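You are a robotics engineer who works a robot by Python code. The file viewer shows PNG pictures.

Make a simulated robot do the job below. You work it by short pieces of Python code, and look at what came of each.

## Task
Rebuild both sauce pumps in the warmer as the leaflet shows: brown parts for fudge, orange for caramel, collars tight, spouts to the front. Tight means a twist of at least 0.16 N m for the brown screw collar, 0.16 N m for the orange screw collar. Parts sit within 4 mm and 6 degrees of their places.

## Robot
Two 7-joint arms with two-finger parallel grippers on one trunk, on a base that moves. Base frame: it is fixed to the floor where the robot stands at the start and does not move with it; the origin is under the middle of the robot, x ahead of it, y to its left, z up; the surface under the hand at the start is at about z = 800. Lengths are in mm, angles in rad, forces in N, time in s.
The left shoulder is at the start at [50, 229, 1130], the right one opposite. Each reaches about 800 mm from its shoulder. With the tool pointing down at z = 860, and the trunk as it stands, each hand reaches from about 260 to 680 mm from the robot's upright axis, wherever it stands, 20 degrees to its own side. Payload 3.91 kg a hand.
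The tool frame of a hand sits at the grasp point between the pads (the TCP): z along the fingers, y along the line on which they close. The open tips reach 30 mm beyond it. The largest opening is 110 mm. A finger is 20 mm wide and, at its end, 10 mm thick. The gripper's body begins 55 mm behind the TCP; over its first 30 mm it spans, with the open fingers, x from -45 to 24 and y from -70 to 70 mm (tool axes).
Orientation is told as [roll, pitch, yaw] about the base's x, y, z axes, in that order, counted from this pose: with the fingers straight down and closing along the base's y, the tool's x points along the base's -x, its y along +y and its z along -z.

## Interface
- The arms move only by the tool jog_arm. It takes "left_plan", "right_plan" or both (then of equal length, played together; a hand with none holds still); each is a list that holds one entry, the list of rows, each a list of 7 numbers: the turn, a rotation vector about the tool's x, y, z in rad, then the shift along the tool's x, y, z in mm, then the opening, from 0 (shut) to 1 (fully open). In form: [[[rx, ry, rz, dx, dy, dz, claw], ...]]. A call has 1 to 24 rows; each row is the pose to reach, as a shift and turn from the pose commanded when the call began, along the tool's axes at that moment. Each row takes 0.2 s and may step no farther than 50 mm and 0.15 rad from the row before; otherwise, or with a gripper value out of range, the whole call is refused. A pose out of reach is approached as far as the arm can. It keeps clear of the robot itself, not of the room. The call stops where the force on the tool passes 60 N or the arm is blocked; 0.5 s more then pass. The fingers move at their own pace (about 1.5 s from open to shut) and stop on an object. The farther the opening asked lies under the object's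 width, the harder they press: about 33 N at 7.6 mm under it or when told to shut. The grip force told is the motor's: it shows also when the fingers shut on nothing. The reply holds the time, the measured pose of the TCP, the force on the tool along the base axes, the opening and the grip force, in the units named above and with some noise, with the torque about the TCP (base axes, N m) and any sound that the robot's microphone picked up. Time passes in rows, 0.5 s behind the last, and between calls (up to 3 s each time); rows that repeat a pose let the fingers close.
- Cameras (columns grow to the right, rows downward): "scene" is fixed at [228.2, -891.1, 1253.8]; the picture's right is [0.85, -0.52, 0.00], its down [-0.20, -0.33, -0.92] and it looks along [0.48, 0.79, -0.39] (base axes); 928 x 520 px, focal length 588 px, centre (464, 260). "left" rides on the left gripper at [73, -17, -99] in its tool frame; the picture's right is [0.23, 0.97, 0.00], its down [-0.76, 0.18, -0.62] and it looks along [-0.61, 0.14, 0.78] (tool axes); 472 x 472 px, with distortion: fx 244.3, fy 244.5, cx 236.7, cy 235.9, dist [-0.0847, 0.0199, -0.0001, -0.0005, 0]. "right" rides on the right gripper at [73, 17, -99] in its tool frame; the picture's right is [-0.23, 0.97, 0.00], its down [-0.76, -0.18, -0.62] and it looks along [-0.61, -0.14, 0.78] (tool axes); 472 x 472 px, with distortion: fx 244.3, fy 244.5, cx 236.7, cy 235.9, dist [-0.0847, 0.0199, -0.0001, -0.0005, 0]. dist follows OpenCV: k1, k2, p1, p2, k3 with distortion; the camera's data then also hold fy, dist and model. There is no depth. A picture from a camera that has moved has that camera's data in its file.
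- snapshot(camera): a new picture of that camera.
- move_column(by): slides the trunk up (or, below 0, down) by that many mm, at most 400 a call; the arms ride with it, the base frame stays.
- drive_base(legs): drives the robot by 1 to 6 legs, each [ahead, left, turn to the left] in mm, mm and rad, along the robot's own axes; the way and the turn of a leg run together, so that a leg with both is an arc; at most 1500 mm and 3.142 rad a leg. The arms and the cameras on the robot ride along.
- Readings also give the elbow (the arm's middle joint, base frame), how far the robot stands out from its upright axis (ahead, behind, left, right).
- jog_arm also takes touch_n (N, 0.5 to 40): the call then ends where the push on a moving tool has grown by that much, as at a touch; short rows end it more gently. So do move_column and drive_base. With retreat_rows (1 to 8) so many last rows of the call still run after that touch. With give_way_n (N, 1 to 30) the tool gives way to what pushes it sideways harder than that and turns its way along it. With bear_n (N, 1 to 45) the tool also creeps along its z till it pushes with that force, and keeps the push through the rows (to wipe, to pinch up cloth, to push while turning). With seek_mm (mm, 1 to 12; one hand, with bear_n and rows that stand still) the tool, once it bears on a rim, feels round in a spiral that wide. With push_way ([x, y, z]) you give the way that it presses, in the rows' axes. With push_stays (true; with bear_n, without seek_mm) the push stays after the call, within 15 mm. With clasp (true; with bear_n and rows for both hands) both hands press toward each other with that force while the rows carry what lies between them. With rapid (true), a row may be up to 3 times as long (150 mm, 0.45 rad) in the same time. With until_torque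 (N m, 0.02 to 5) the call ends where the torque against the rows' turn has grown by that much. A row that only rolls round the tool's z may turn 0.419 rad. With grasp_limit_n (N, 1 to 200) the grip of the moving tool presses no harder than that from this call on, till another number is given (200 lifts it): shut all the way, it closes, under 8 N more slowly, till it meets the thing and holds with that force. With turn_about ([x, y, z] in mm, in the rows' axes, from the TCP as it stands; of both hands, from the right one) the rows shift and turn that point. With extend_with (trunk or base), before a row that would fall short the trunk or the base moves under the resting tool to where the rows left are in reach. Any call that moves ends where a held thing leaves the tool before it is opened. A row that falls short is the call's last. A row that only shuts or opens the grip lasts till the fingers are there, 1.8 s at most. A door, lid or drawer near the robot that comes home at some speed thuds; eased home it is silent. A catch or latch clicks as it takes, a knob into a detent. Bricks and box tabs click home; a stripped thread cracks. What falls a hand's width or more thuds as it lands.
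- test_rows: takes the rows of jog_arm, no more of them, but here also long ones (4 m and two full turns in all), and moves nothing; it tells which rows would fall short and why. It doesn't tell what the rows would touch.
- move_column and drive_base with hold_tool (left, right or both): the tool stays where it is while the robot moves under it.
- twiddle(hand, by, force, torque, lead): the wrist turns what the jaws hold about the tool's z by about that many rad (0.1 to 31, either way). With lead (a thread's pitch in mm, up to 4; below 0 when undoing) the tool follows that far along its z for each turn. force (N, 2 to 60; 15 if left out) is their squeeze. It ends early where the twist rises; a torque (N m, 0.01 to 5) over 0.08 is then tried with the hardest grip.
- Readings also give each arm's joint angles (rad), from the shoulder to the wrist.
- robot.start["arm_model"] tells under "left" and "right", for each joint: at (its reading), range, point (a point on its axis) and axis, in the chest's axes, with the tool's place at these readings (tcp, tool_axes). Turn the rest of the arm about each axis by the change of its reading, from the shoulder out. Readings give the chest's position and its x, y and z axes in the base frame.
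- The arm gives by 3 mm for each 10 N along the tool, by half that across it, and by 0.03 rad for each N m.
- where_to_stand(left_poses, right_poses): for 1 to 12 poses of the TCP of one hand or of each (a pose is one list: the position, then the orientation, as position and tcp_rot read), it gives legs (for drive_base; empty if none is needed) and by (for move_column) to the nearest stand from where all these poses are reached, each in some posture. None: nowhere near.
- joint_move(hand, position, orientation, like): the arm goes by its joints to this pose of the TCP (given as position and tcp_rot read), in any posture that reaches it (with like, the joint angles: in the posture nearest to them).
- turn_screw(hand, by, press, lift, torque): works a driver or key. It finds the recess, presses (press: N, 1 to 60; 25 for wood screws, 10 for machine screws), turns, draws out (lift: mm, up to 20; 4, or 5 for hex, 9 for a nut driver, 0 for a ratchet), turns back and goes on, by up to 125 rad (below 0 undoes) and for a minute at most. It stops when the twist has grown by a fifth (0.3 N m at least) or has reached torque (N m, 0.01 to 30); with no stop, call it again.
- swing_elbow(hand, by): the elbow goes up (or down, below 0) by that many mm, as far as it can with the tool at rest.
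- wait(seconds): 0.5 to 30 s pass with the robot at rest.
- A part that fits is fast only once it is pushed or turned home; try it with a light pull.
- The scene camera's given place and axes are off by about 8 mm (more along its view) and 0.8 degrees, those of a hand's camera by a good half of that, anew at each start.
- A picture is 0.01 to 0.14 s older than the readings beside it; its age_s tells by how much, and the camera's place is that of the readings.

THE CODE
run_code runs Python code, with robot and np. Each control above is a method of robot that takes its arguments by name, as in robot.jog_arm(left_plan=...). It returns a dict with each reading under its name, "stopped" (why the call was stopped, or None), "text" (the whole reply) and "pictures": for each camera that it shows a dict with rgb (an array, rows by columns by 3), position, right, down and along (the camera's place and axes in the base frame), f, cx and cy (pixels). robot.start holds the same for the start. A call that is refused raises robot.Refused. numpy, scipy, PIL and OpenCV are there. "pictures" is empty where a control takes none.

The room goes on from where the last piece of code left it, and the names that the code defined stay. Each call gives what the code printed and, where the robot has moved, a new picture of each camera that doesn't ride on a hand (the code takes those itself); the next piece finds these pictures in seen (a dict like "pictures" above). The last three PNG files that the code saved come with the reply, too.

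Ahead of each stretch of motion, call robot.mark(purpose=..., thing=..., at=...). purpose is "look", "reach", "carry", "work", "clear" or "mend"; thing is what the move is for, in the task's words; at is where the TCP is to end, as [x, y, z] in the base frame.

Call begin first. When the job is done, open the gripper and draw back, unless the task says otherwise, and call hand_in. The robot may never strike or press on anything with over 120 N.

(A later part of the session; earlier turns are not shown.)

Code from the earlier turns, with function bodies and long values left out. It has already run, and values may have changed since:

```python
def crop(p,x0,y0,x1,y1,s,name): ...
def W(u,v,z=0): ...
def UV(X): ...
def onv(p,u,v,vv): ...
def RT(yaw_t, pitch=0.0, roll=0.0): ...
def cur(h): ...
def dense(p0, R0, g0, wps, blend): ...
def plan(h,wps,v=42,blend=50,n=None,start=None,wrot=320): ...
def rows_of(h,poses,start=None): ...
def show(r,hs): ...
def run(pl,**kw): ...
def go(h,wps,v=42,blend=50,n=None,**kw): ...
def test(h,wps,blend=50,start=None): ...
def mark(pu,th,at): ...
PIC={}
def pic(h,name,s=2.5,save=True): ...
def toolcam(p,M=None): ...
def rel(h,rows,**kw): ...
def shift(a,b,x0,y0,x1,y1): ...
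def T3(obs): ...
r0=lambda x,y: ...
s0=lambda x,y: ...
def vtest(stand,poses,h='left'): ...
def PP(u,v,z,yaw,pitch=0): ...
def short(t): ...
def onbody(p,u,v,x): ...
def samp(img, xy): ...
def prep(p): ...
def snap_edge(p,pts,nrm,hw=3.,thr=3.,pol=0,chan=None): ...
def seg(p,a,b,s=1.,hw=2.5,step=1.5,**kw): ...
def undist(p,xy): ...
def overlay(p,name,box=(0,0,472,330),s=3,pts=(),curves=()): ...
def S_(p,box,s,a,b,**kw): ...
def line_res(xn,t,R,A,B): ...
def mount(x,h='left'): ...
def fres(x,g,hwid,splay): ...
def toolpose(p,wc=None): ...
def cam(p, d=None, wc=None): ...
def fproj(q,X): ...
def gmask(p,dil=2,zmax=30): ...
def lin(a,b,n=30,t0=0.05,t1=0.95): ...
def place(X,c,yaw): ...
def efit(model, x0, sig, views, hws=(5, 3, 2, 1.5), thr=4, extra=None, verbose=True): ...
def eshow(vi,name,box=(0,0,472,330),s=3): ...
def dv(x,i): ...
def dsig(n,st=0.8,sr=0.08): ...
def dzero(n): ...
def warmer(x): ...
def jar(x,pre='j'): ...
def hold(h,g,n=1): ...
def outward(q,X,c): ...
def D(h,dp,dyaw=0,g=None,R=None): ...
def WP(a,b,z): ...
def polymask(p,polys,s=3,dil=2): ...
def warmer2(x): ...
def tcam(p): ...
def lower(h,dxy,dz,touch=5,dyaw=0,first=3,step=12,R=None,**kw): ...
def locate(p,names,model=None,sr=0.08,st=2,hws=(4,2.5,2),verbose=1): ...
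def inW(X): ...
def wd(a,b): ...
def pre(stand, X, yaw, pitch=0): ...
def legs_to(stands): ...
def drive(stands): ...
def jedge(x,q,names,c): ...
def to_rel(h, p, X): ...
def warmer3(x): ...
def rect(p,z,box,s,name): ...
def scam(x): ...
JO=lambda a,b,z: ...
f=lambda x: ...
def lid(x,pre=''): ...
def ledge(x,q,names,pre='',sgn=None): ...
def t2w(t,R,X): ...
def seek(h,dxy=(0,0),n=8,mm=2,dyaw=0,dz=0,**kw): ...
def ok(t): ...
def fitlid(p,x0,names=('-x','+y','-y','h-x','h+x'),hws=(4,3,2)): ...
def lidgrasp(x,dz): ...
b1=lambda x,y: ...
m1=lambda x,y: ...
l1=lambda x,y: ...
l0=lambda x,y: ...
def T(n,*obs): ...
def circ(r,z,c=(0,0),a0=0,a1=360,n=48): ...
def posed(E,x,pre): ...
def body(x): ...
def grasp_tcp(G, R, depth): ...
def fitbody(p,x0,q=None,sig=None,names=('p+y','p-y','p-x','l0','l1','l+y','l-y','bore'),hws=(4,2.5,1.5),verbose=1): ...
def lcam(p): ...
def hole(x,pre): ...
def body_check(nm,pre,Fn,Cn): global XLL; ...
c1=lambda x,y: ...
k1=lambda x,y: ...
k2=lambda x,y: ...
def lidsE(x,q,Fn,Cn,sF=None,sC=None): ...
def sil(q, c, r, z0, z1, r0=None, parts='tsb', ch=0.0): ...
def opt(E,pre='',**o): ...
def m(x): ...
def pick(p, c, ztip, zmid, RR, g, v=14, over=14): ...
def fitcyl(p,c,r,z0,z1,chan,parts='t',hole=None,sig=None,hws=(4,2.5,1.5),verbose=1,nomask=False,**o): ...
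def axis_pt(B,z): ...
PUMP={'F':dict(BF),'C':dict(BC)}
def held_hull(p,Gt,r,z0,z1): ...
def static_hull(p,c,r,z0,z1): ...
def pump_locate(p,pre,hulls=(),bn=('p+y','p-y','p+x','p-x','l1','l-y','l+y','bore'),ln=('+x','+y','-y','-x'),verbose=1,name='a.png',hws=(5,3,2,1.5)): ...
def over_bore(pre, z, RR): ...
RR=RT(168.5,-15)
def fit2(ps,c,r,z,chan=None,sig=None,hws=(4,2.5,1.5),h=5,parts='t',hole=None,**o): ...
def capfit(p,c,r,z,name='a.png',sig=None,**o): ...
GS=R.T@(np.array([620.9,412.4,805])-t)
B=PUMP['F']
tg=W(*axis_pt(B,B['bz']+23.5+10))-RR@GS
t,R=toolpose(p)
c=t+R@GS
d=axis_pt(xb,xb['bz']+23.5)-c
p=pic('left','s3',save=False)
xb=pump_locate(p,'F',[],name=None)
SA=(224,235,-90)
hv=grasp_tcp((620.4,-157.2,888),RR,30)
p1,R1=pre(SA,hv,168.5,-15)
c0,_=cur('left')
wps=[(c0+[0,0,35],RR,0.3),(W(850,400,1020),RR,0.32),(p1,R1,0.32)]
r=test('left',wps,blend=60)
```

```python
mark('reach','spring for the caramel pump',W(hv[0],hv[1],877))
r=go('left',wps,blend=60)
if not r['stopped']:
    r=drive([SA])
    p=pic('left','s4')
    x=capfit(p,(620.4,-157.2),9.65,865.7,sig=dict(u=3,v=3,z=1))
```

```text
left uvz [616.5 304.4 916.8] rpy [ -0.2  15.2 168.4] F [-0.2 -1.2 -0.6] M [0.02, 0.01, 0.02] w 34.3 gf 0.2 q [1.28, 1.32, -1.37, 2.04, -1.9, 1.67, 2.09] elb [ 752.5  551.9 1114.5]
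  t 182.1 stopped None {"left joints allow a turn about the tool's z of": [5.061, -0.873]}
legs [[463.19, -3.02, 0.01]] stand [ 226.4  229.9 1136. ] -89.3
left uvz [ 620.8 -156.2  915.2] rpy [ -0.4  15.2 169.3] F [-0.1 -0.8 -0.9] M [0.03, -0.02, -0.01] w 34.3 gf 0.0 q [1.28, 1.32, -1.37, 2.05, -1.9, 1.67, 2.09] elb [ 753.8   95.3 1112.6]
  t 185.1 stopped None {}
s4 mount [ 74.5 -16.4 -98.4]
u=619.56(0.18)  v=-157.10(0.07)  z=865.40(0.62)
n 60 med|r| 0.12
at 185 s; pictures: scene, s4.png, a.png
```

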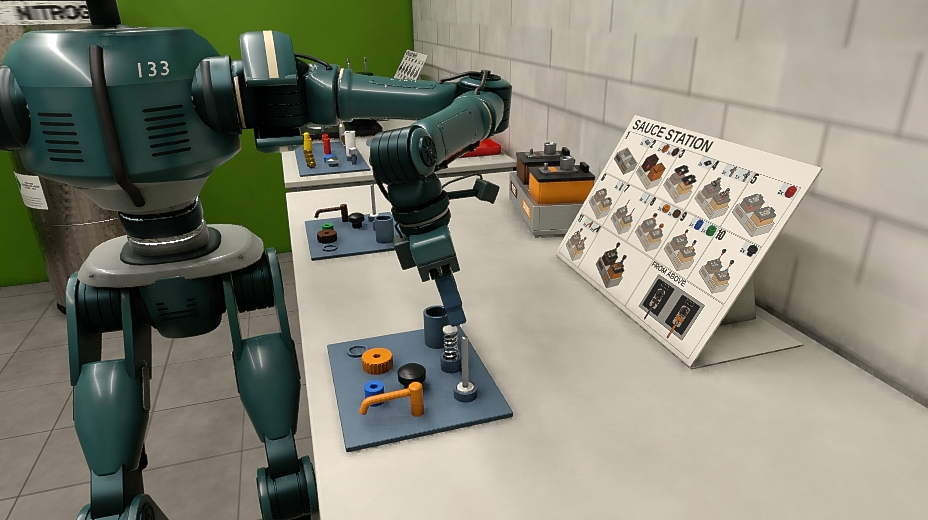

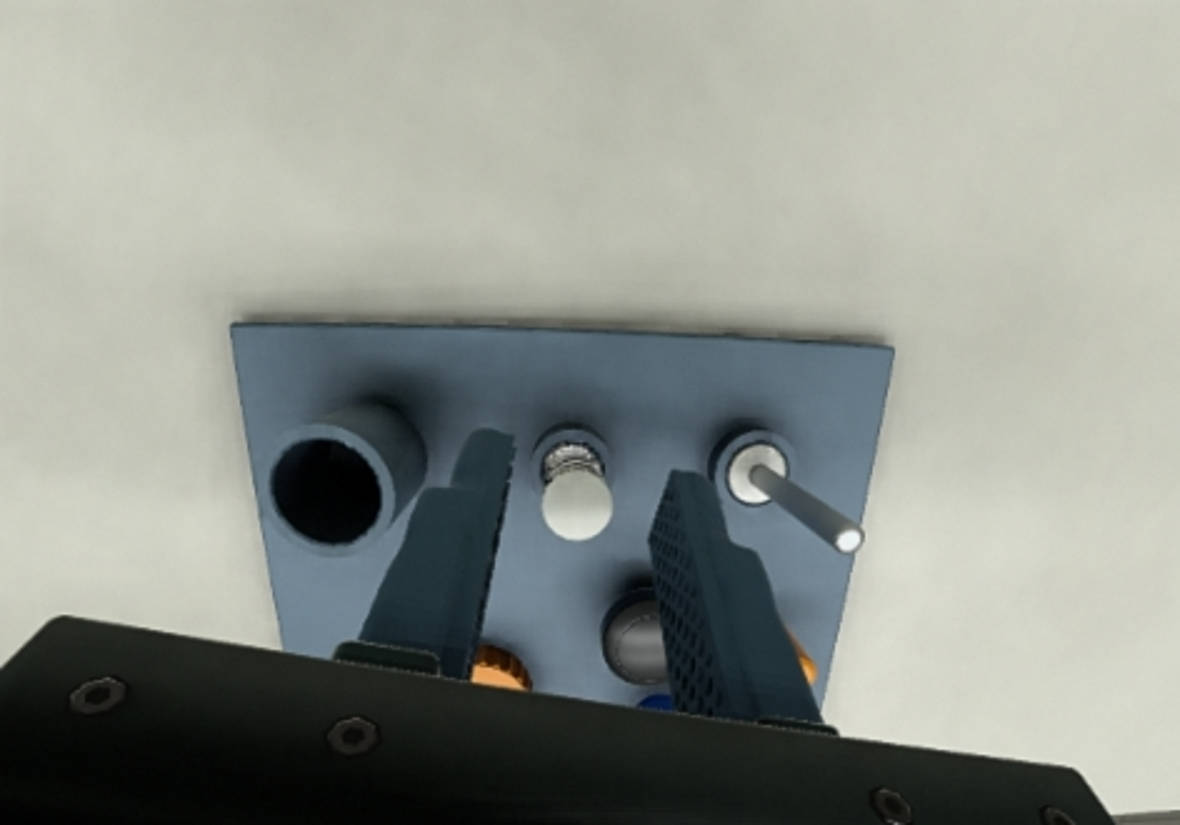

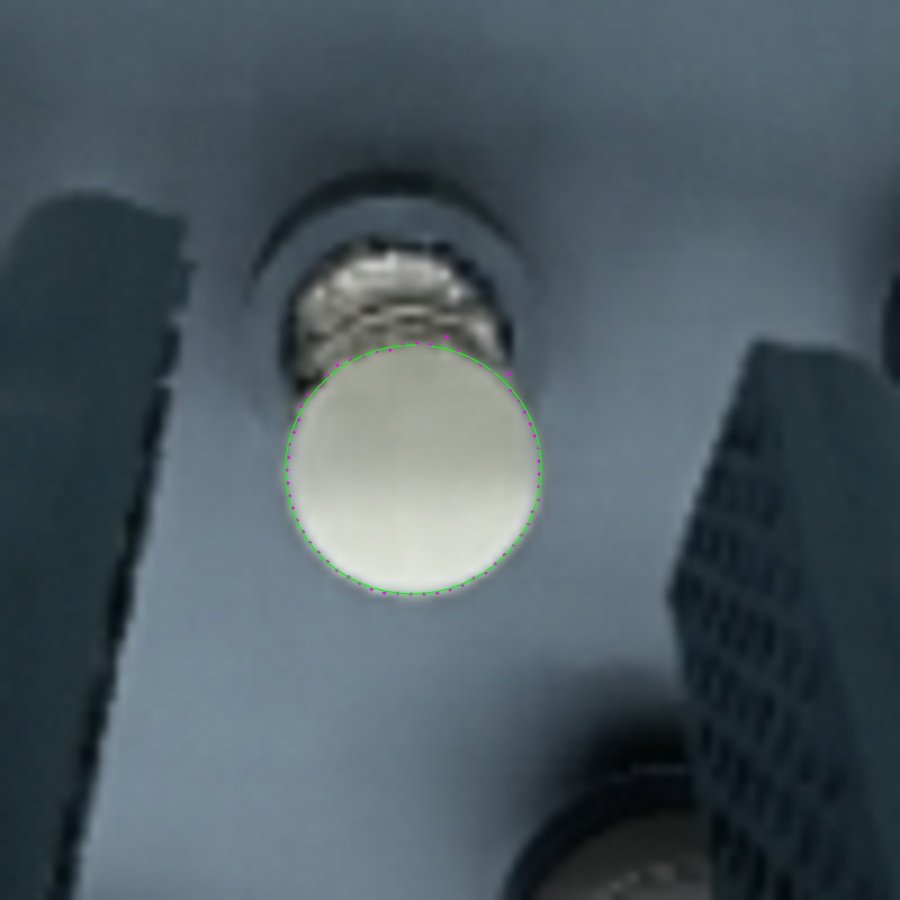

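```python
r=pick(p,(x['u'],x['v']),847,856,RR,0.32,v=16)
p=pic('left','s5',save=False)
x=capfit(p,(619.6,-157.1),9.65,865.7)
t,R=toolpose(p);GS=R.T@(np.array([x['u'],x['v'],805])-t);print(GS)
B=PUMP['C'];tg=W(*axis_pt(B,B['bz']+23.5+10))-RR@GS;print(UV(tg))
c0=cur('left')[0]
wps=[(c0+[0,0,80],RR,0.),(W(880,140,1045),RR,0.),(tg+[0,0,22],RR,0.),(tg,RR,0.)]
r=test('left',wps,blend=45)
```

```text
left uvz [ 613.3 -154.7  877.3] rpy [  0.1  15.2 168.7] F [ 0.5 -0.1  1.3] M [-0.0, 0.01, -0.02] w 17.3 gf 33.0 q [1.2, 1.3, -1.41, 2.04, -1.98, 1.58, 2.12] elb [ 748.3   87.5 1101. ]
  t 187.5 stopped None {"left joints allow a turn about the tool's z of": [5.061, -0.873]}
s5 mount [ 73.4 -16.  -97.8]
u=618.97(0.12)  v=-156.85(0.18)  z=865.74(0.29)
n 24 med|r| 0.23
[-13.4   0.3  70.8]
[1016.6  324.2 1035. ]
20 every row is in reach
at 188 s; pictures: scene, a.png
```

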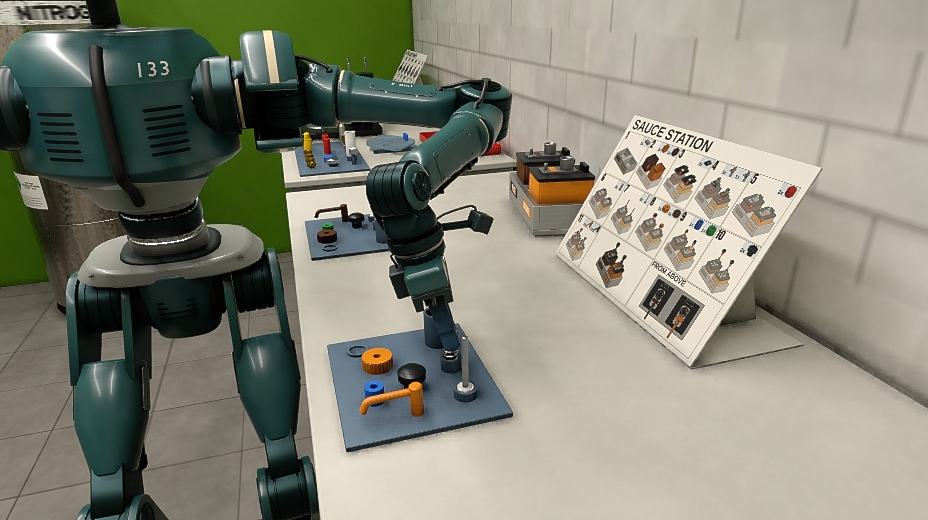

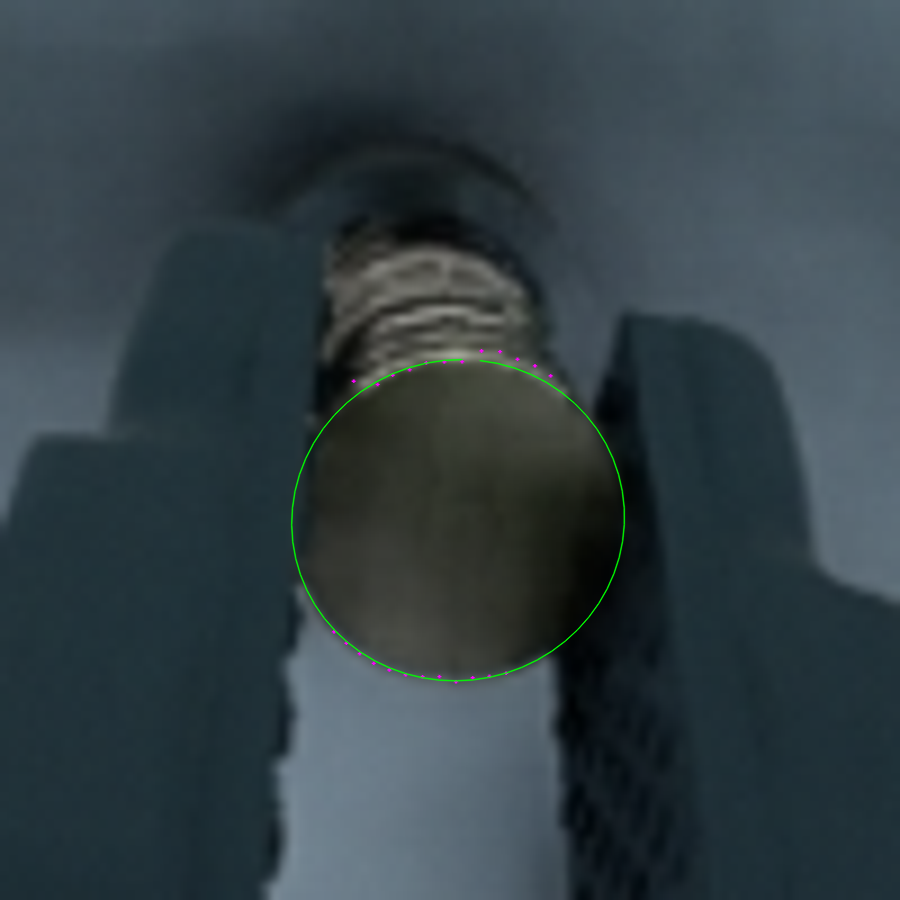

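```python
mark('carry','spring for the caramel pump',tg-[0,0,45])
r=go('left',wps,blend=45)
p=pic('left','s6',save=False)
hh=held_hull(p,GS,10.5,0,61)
xb=pump_locate(p,'C',[hh])
t,R=toolpose(p);c=t+R@GS;d=axis_pt(xb,xb['bz']+23.5)-c;print(c,d)
```

```text
left uvz [1018.   324.6 1033.9] rpy [ -0.1  14.8 168.4] F [ 0.2 -0.5 -0.2] M [-0.01, 0.03, -0.02] w 17.3 gf 33.2 q [1.48, 2.37, -1.31, 1.08, -1.62, 1.52, 0.07] elb [ 681.3  392.5 1157.1]
  t 192.0 stopped None {"left joints allow a turn about the tool's z of": [2.967, -2.967]}
s6 mount [ 73.9 -15.4 -98.5]
bu=1021.86(0.09)  bv=323.10(0.13)  bz=929.40(0.29)  byaw=-11.40(0.33)  lu=1011.28(0.07)  lv=325.82(0.07)  lz=922.89(0.24)  lyaw=-11.52(0.12)
n 125 med|r| 0.11
[1023.2  322.6  962. ] [-1.4  0.5 -9.1]
at 192 s; pictures: scene, a.png
```

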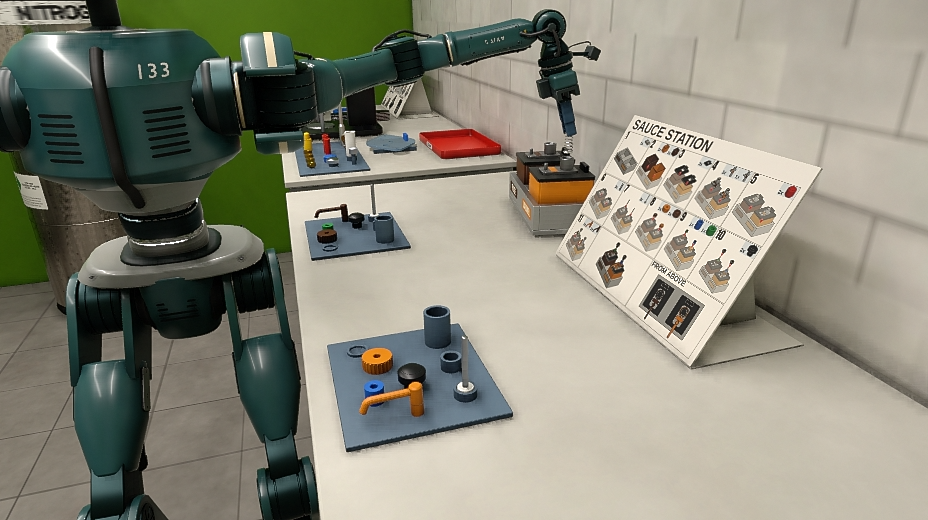

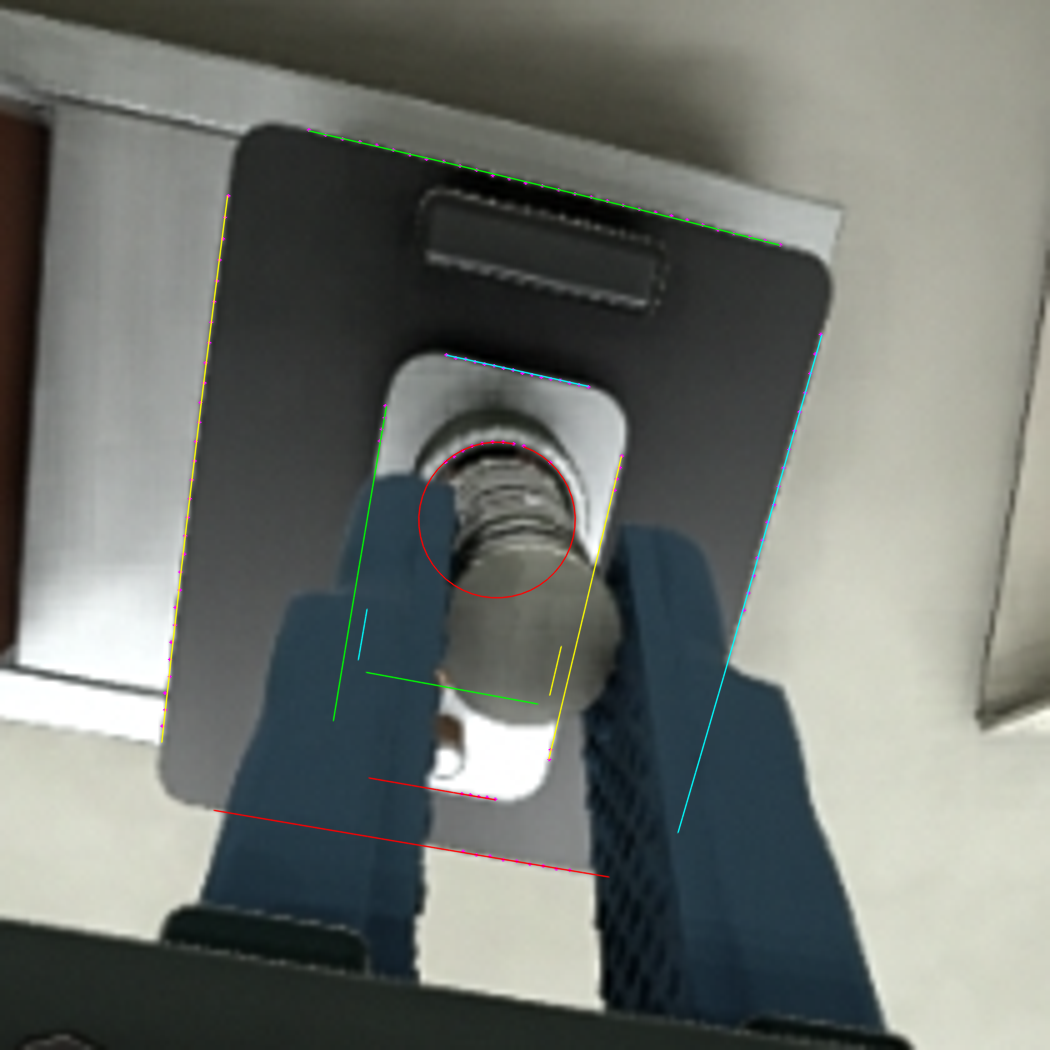

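```python
r=lower('left',d[:2],-d[2]+35,touch=4)
if not r['stopped']:
    c0,_=cur('left');mark('clear','spring for the caramel pump',c0)
    r=run({'left':[(c0,RR,0.3)]})
p=pic('left','s7',save=False)
xb=pump_locate(p,'C',[],name=None)
x=capfit(p,(xb['bu'],xb['bv']),9.65,918,sig=dict(u=1,v=1,z=10),pol=1,thr=1.5)
# plunger of the orange tray, from the two pictures at the spring
xp=fit2([PIC['s4'],PIC['s5']],(620.5,-221.7),10.3,820,sig=dict(u=3,v=3,z=0.5),pol=-1)
eshow(1,'b.png',(270,130,420,290),6)
```

```text
left uvz [1018.2  322.8  988.1] rpy [ -0.1  14.7 168.5] F [0.5 0.5 0.3] M [-0.01, 0.05, 0.03] w 17.3 gf 32.6 q [1.58, 2.39, -1.44, 1.12, -1.66, 1.44, 0.09] elb [ 678.1  399.1 1137.4]
  t 194.2 stopped None {"left joints allow a turn about the tool's z of": [2.967, -2.967]}
left uvz [1018.1  323.   988.6] rpy [  0.   15.1 168. ] F [-0.8 -0.3  1. ] M [-0.02, 0.03, 0.04] w 33.6 gf 0.0 q [1.58, 2.39, -1.43, 1.13, -1.67, 1.44, 0.08] elb [ 677.3  396.9 1132.4]
  t 195.0 stopped None {"left joints allow a turn about the tool's z of": [2.967, -2.967]}
s7 mount [ 73.5 -16.8 -99.4]
bu=1022.23(0.07)  bv=322.37(0.06)  bz=929.35(0.19)  byaw=-11.51(0.16)  lu=1011.10(0.06)  lv=325.47(0.08)  lz=922.90(0.19)  lyaw=-11.64(0.12)
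n 193 med|r| 0.11
u=1023.21(0.61)  v=321.20(0.15)  z=917.26(2.24)
n 35 med|r| 0.16
u=619.60(0.14)  v=-221.63(0.24)  z=819.85(0.46)
n 62 med|r| 0.21
at 195 s; pictures: scene, a.png, b.png
```

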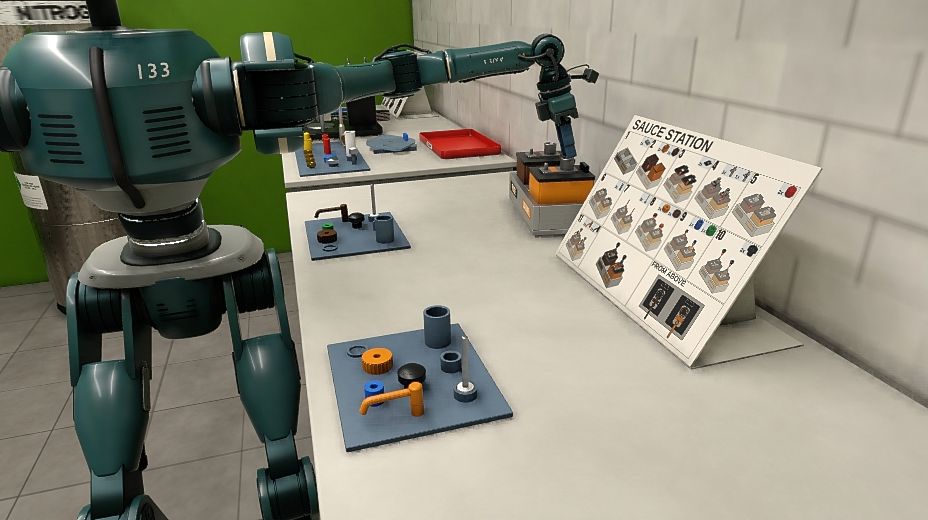

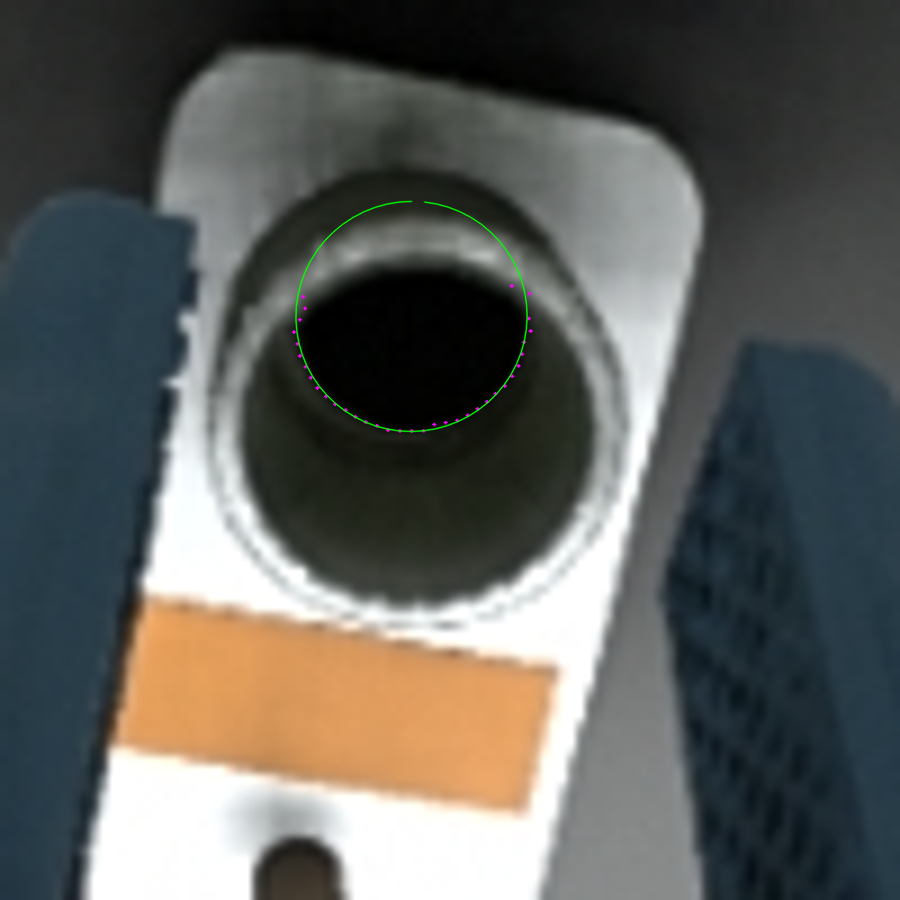

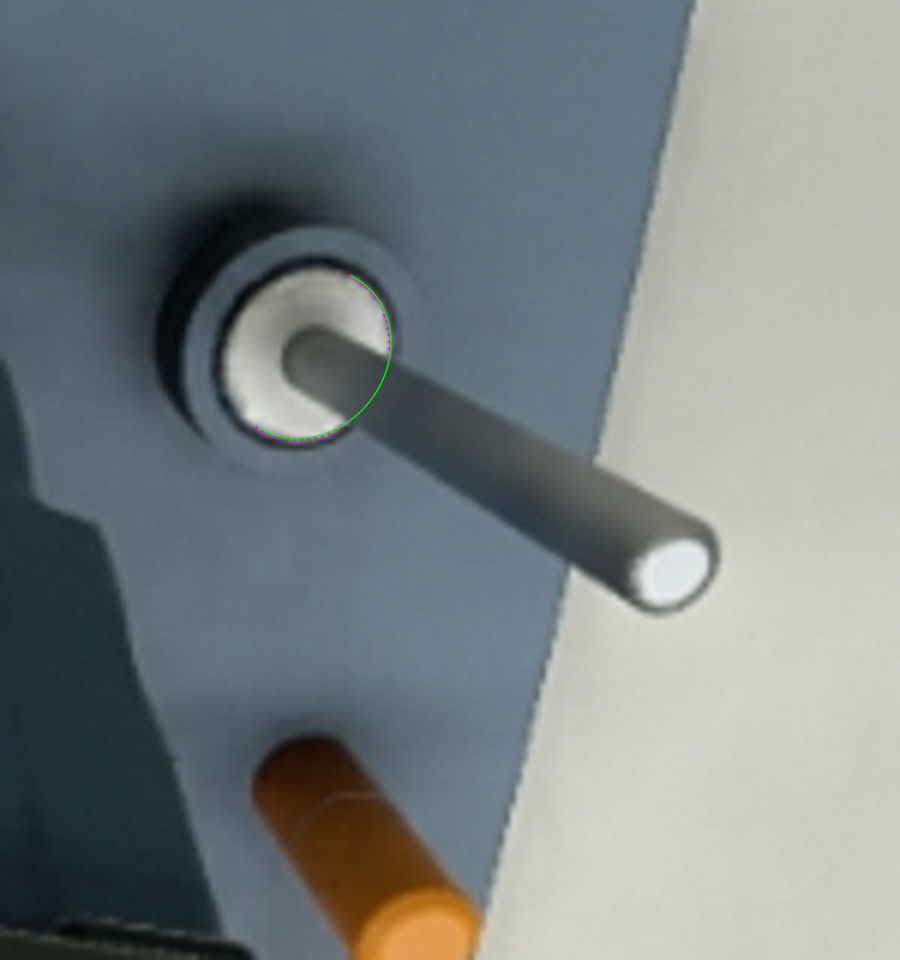

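```python
hv=grasp_tcp((619.6,-221.6,908),RR,30);print(hv)
c0,_=cur('left')
wps=[(c0+[0,0,35],RR,0.3),(W(880,140,1020),RR,0.25),(W(*hv)+[0,0,25],RR,0.25),(W(*hv),RR,0.25)]
r=test('left',wps,blend=50)
if r['text'].startswith('every'):
    mark('reach','plunger for the caramel pump',W(hv[0],hv[1],897))
    r=go('left',wps,blend=50)
    p=pic('left','p1')
```

```text
[ 612.  -220.1  937. ]
20 every row is in reach
left uvz [ 615.  -223.2  938.5] rpy [ -0.2  15.1 168.7] F [-0.1  0.1 -0.3] M [-0.01, 0.01, 0.01] w 27.4 gf 0.1 q [1.38, 1.13, -1.38, 1.79, -1.88, 1.72, 1.99] elb [ 728.4   37.  1111.5]
  t 199.4 stopped None {"left joints allow a turn about the tool's z of": [4.887, -1.047]}
p1 mount [ 74.  -15.6 -98.5]
at 199 s; pictures: scene, p1.png
```

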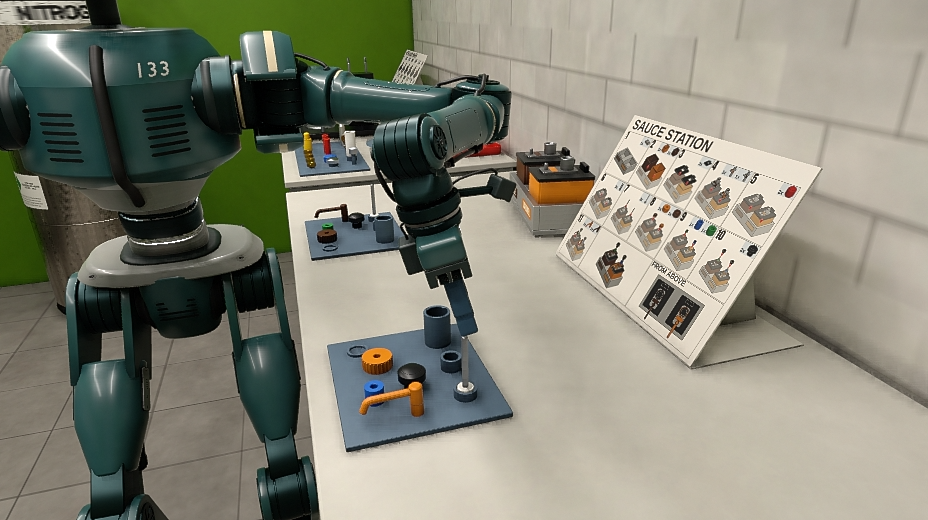

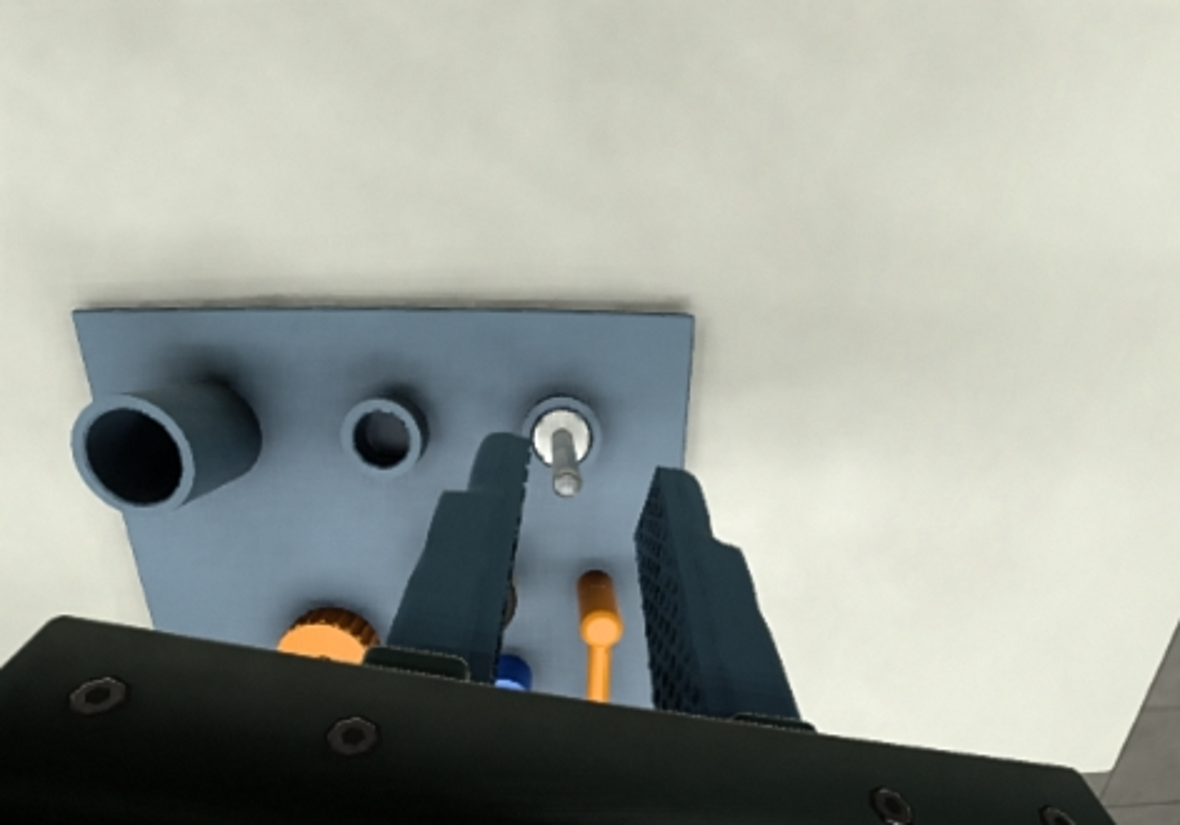

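```python
xp=capfit(p,(619.6,-221.6),10.3,820,sig=dict(u=3,v=3,z=0.3),pol=-1)
xr=fitcyl(p,(xp['u'],xp['v']),4,825,890,None,'ts',sig=dict(u=1,v=1,z=2,r=0.5),hws=(2.5,1.5,1))
eshow(0,'a.png',(195,150,265,220),12)
```

```text
u=620.29(0.11)  v=-221.30(0.11)  z=819.94(0.30)
n 44 med|r| 0.11
u=620.58(0.43)  v=-221.77(0.09)  z=889.71(1.81)  r=3.79(0.09)
n 55 med|r| 0.18
at 199 s; pictures: a.png
```

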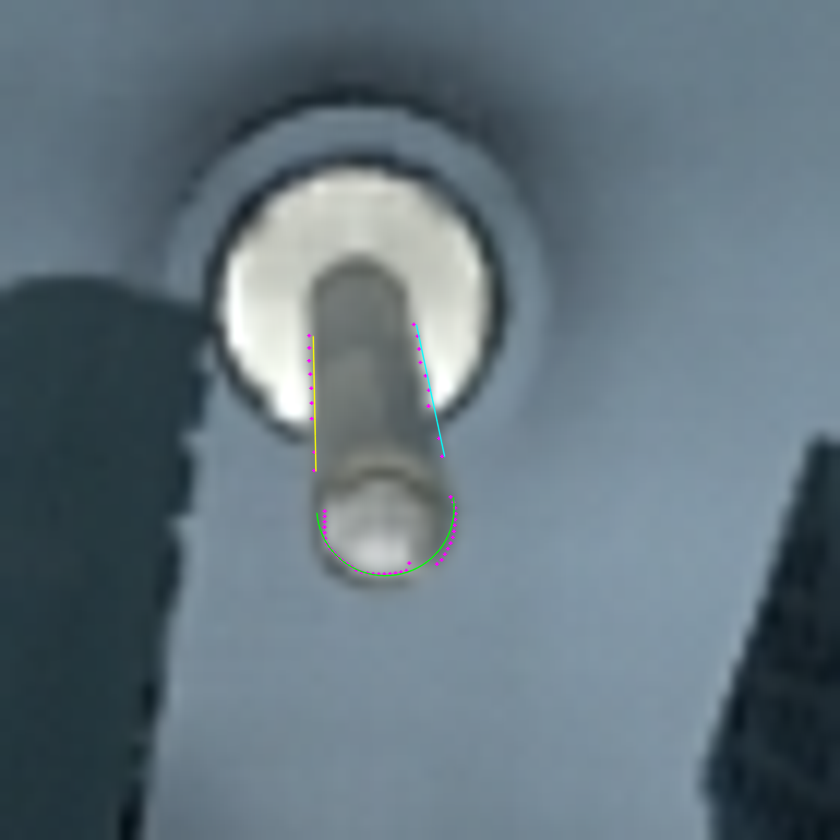

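```python
r=pick(p,(620.3,-221.4),866,878,RR,0.2,v=16)
p=pic('left','p2',save=False)
xp=capfit(p,(620.3,-221.4),10.3,820,sig=dict(u=3,v=3,z=0.3),pol=-1)
t,R=toolpose(p);GP=R.T@(np.array([xp['u'],xp['v'],805])-t);print(GP)
B=PUMP['C'];tg=W(*axis_pt(B,B['bz']+23.5+10))-RR@GP;print(UV(tg))
c0=cur('left')[0]
wps=[(c0+[0,0,80],RR,0.),(W(880,140,1065),RR,0.),(tg+[0,0,20],RR,0.),(tg,RR,0.)]
r=test('left',wps,blend=45)
```

```text
left uvz [ 614.1 -220.8  897.3] rpy [  0.1  15.1 168.4] F [0.2 0.6 0.7] M [0.01, 0.01, 0.02] w 6.6 gf 33.2 q [1.3, 1.14, -1.41, 1.8, -1.94, 1.62, 2.01] elb [ 729.3   42.6 1099.5]
  t 201.4 stopped None {"left joints allow a turn about the tool's z of": [5.061, -1.047]}
p2 mount [ 73.2 -17.5 -95.8]
u=619.84(0.11)  v=-222.14(0.18)  z=820.01(0.30)
n 19 med|r| 0.03
[-18.3  -0.1  89.1]
[1016.6  323.8 1054. ]
21 every row is in reach
at 201 s; pictures: scene, a.png
```

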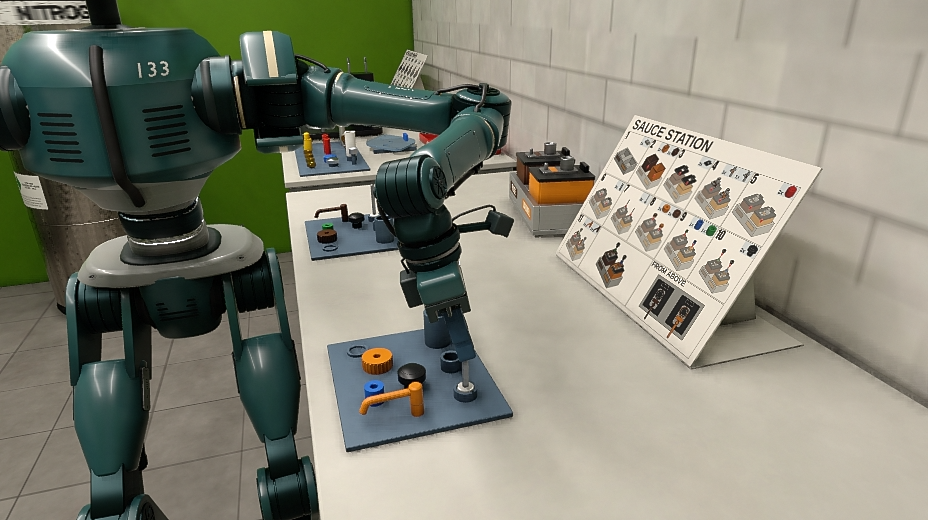

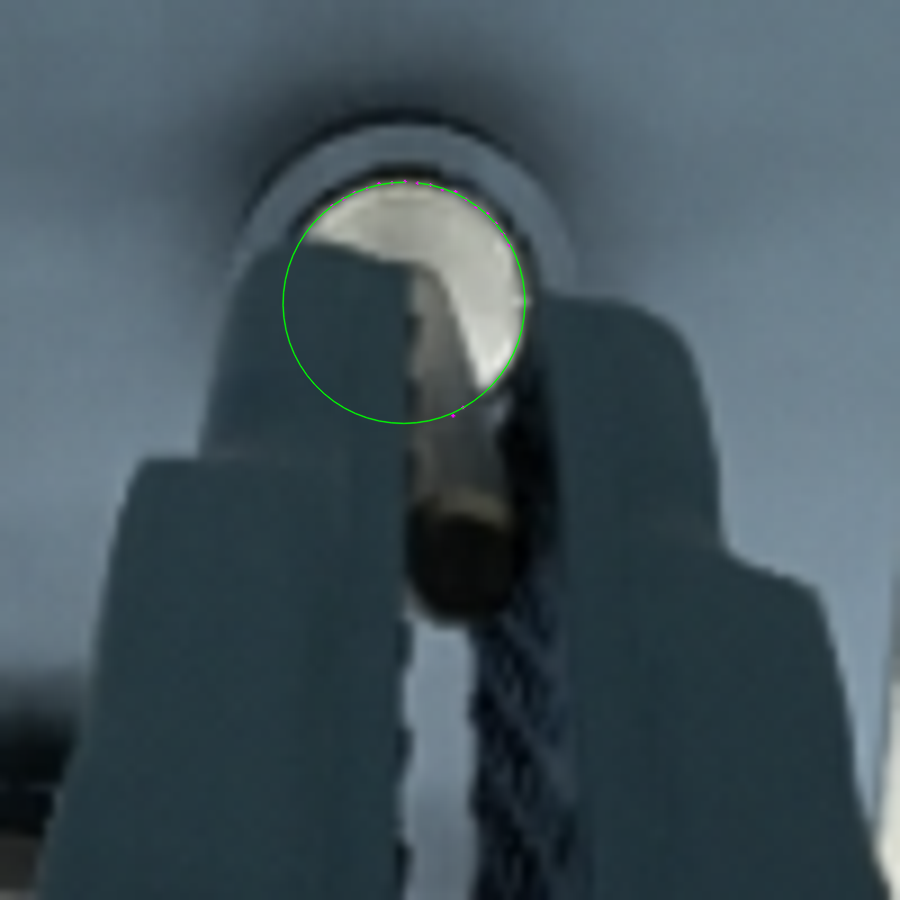

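```python
mark('carry','plunger for the caramel pump',tg-[0,0,45])
r=go('left',wps,blend=45)
p=pic('left','p3',save=False)
hh=held_hull(p,GP,11.5,0,16)
xb=pump_locate(p,'C',[hh])
t,R=toolpose(p);c=t+R@GP;d=axis_pt(xb,xb['bz']+23.5)-c;print(c,d)
xp=capfit(p,c[:2],10.3,c[2]+15,name='b.png',sig=dict(u=2,v=2,z=0.1),pol=-1)
```

```text
left uvz [1016.7  328.5 1049. ] rpy [  0.1  15.  168.7] F [-0.2  0.  -1.2] M [-0.01, -0.0, 0.0] w 6.4 gf 32.3 q [1.54, 2.36, -1.23, 1.07, -1.72, 1.6, 0.05] elb [ 685.1  390.7 1148. ]
  t 206.0 stopped None {"left joints allow a turn about the tool's z of": [2.967, -2.967]}
p3 mount [ 72.9 -17.7 -98.3]
bu=1022.66(0.09)  bv=322.66(0.09)  bz=929.43(0.38)  byaw=-11.52(0.48)  lu=1011.36(0.08)  lv=325.58(0.07)  lz=922.91(0.33)  lyaw=-11.39(0.12)
n 133 med|r| 0.09
[1022.   327.8  957.8] [ 0.7 -5.1 -4.9]
Traceback (most recent call last):
  File "code116", line 7, in <module>
    xp=capfit(p,c[:2],10.3,c[2]+15,name='b.png',sig=dict(u=2,v=2,z=0.1),pol=-1)
  File "code105", line 5, in capfit
    x=efit(m,dict(u=c[0],v=c[1],z=z,r=r),sig or dict(u=2,v=2,z=0.3),[p],hws=(4,2.5,1.5))
  File "code26", line 59, in efit
    s=least_squares(res,[x[k] for k in keys],max_nfev=25); x.update(zip(keys,s.x))
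  File "code26", line 57, in res
    r=np.concatenate(out); r=np.sign(r)*np.sqrt(np.log1p(r*r))
ValueError: need at least one array to concatenate
at 206 s; pictures: scene, a.png
```

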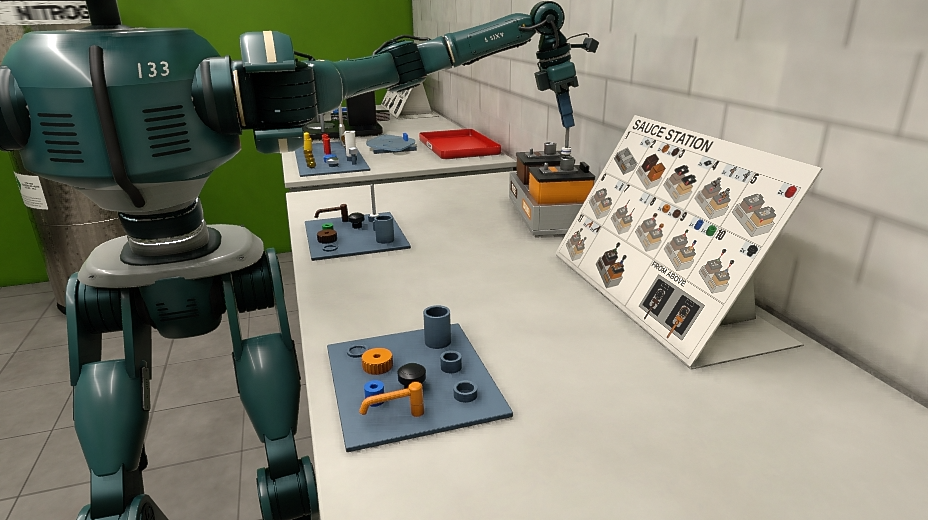

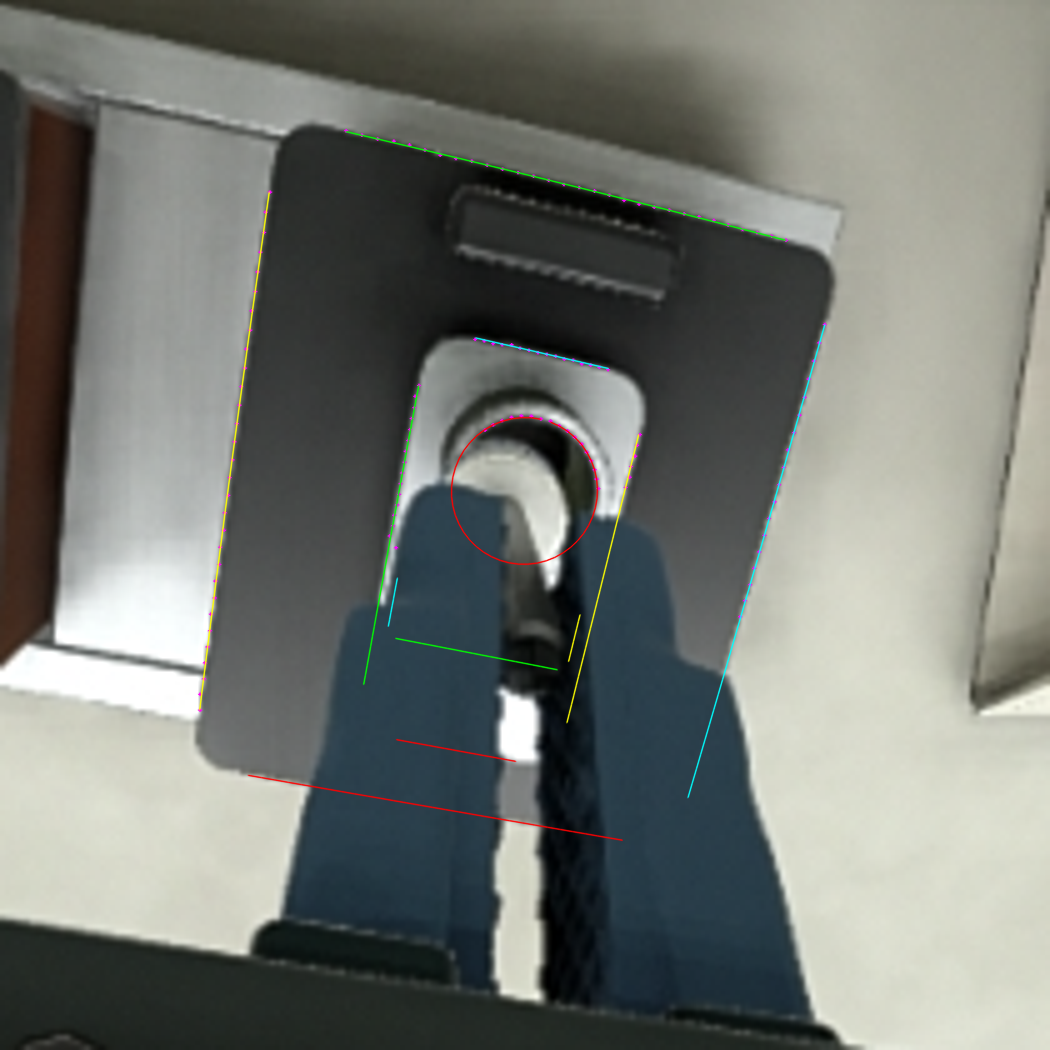

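```python
p.pop('mask',None)
xp=capfit(p,c[:2],10.3,c[2]+15,name='b.png',sig=dict(u=2,v=2,z=0.1),pol=-1)
d=np.r_[xb['bu']-xp['u'],xb['bv']-xp['v'],d[2]];print(d)
```

```text
u=1022.41(0.17)  v=327.27(0.24)  z=972.83(0.10)
n 16 med|r| 0.45
[ 0.2 -4.6 -4.9]
at 206 s; pictures: b.png
```

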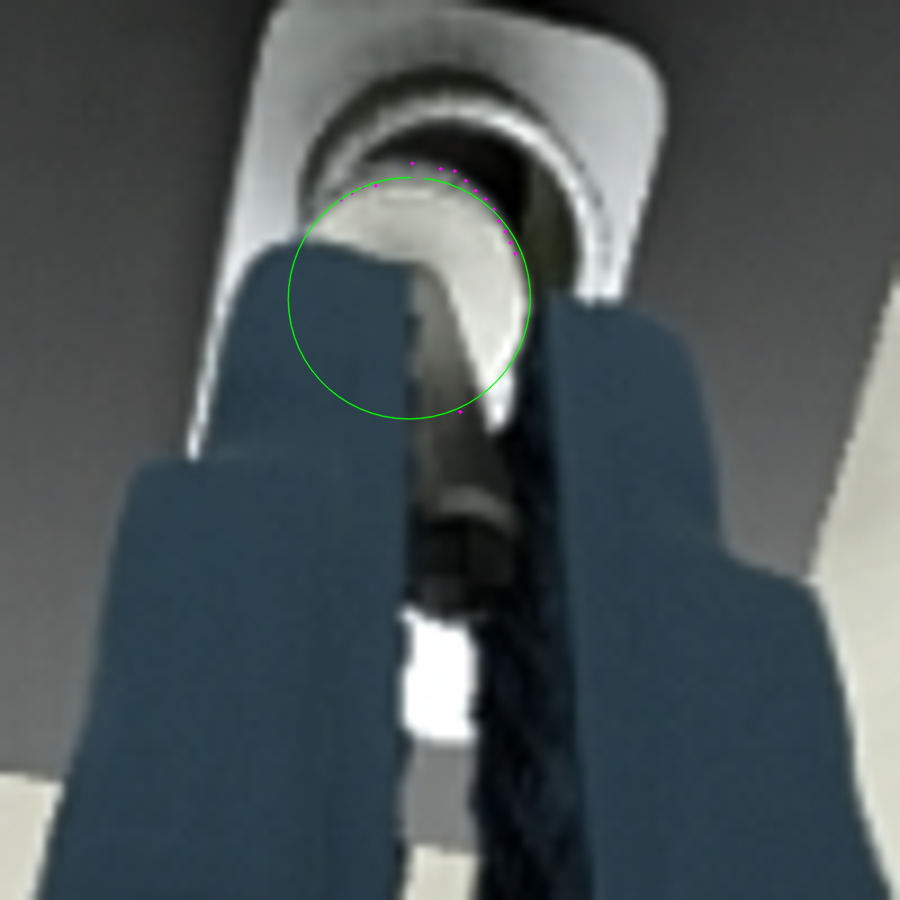

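```python
r=lower('left',(0.6,-5.0),41,touch=3,first=0.5,step=10)
p=pic('left','p4',save=False);crop(p,150,120,320,290,5,'a.png')
xb=pump_locate(p,'C',[held_hull(p,GP,4.5,0,90)],name=None)
t,R=toolpose(p);c=t+R@GP;d=axis_pt(xb,xb['bz']+23.5)-c;print(c,d)
```

```text
left uvz [1016.7  320.6 1009.2] rpy [  0.   15.  168.7] F [0.6 0.4 0.4] M [0.04, -0.03, 0.01] w 6.4 gf 33.2 q [1.61, 2.38, -1.34, 1.13, -1.74, 1.53, 0.09] elb [ 681.3  395.4 1133.3]
  t 208.7 stopped stopped in row 6 (left hand): the force on the tool changed by as much as was asked; the commanded pose now lies on the row's line, as far along as the tool got {"left joints allow a turn about the tool's z of": [2.967, -2.967], 'stopped in row 6 (left hand)': "the force on the tool changed by as much as was asked; the commanded pose now lies on the row's line, as far along as the tool got"}
p4 mount [ 72.8 -16.5 -98.1]
bu=1021.74(0.09)  bv=320.37(0.10)  bz=928.70(0.31)  byaw=-11.48(0.50)  lu=1010.64(0.07)  lv=323.40(0.07)  lz=922.19(0.25)  lyaw=-11.69(0.10)
n 116 med|r| 0.11
[1021.9  319.5  917.9] [-0.2  0.9 34.3]
at 209 s; pictures: scene, a.png
```

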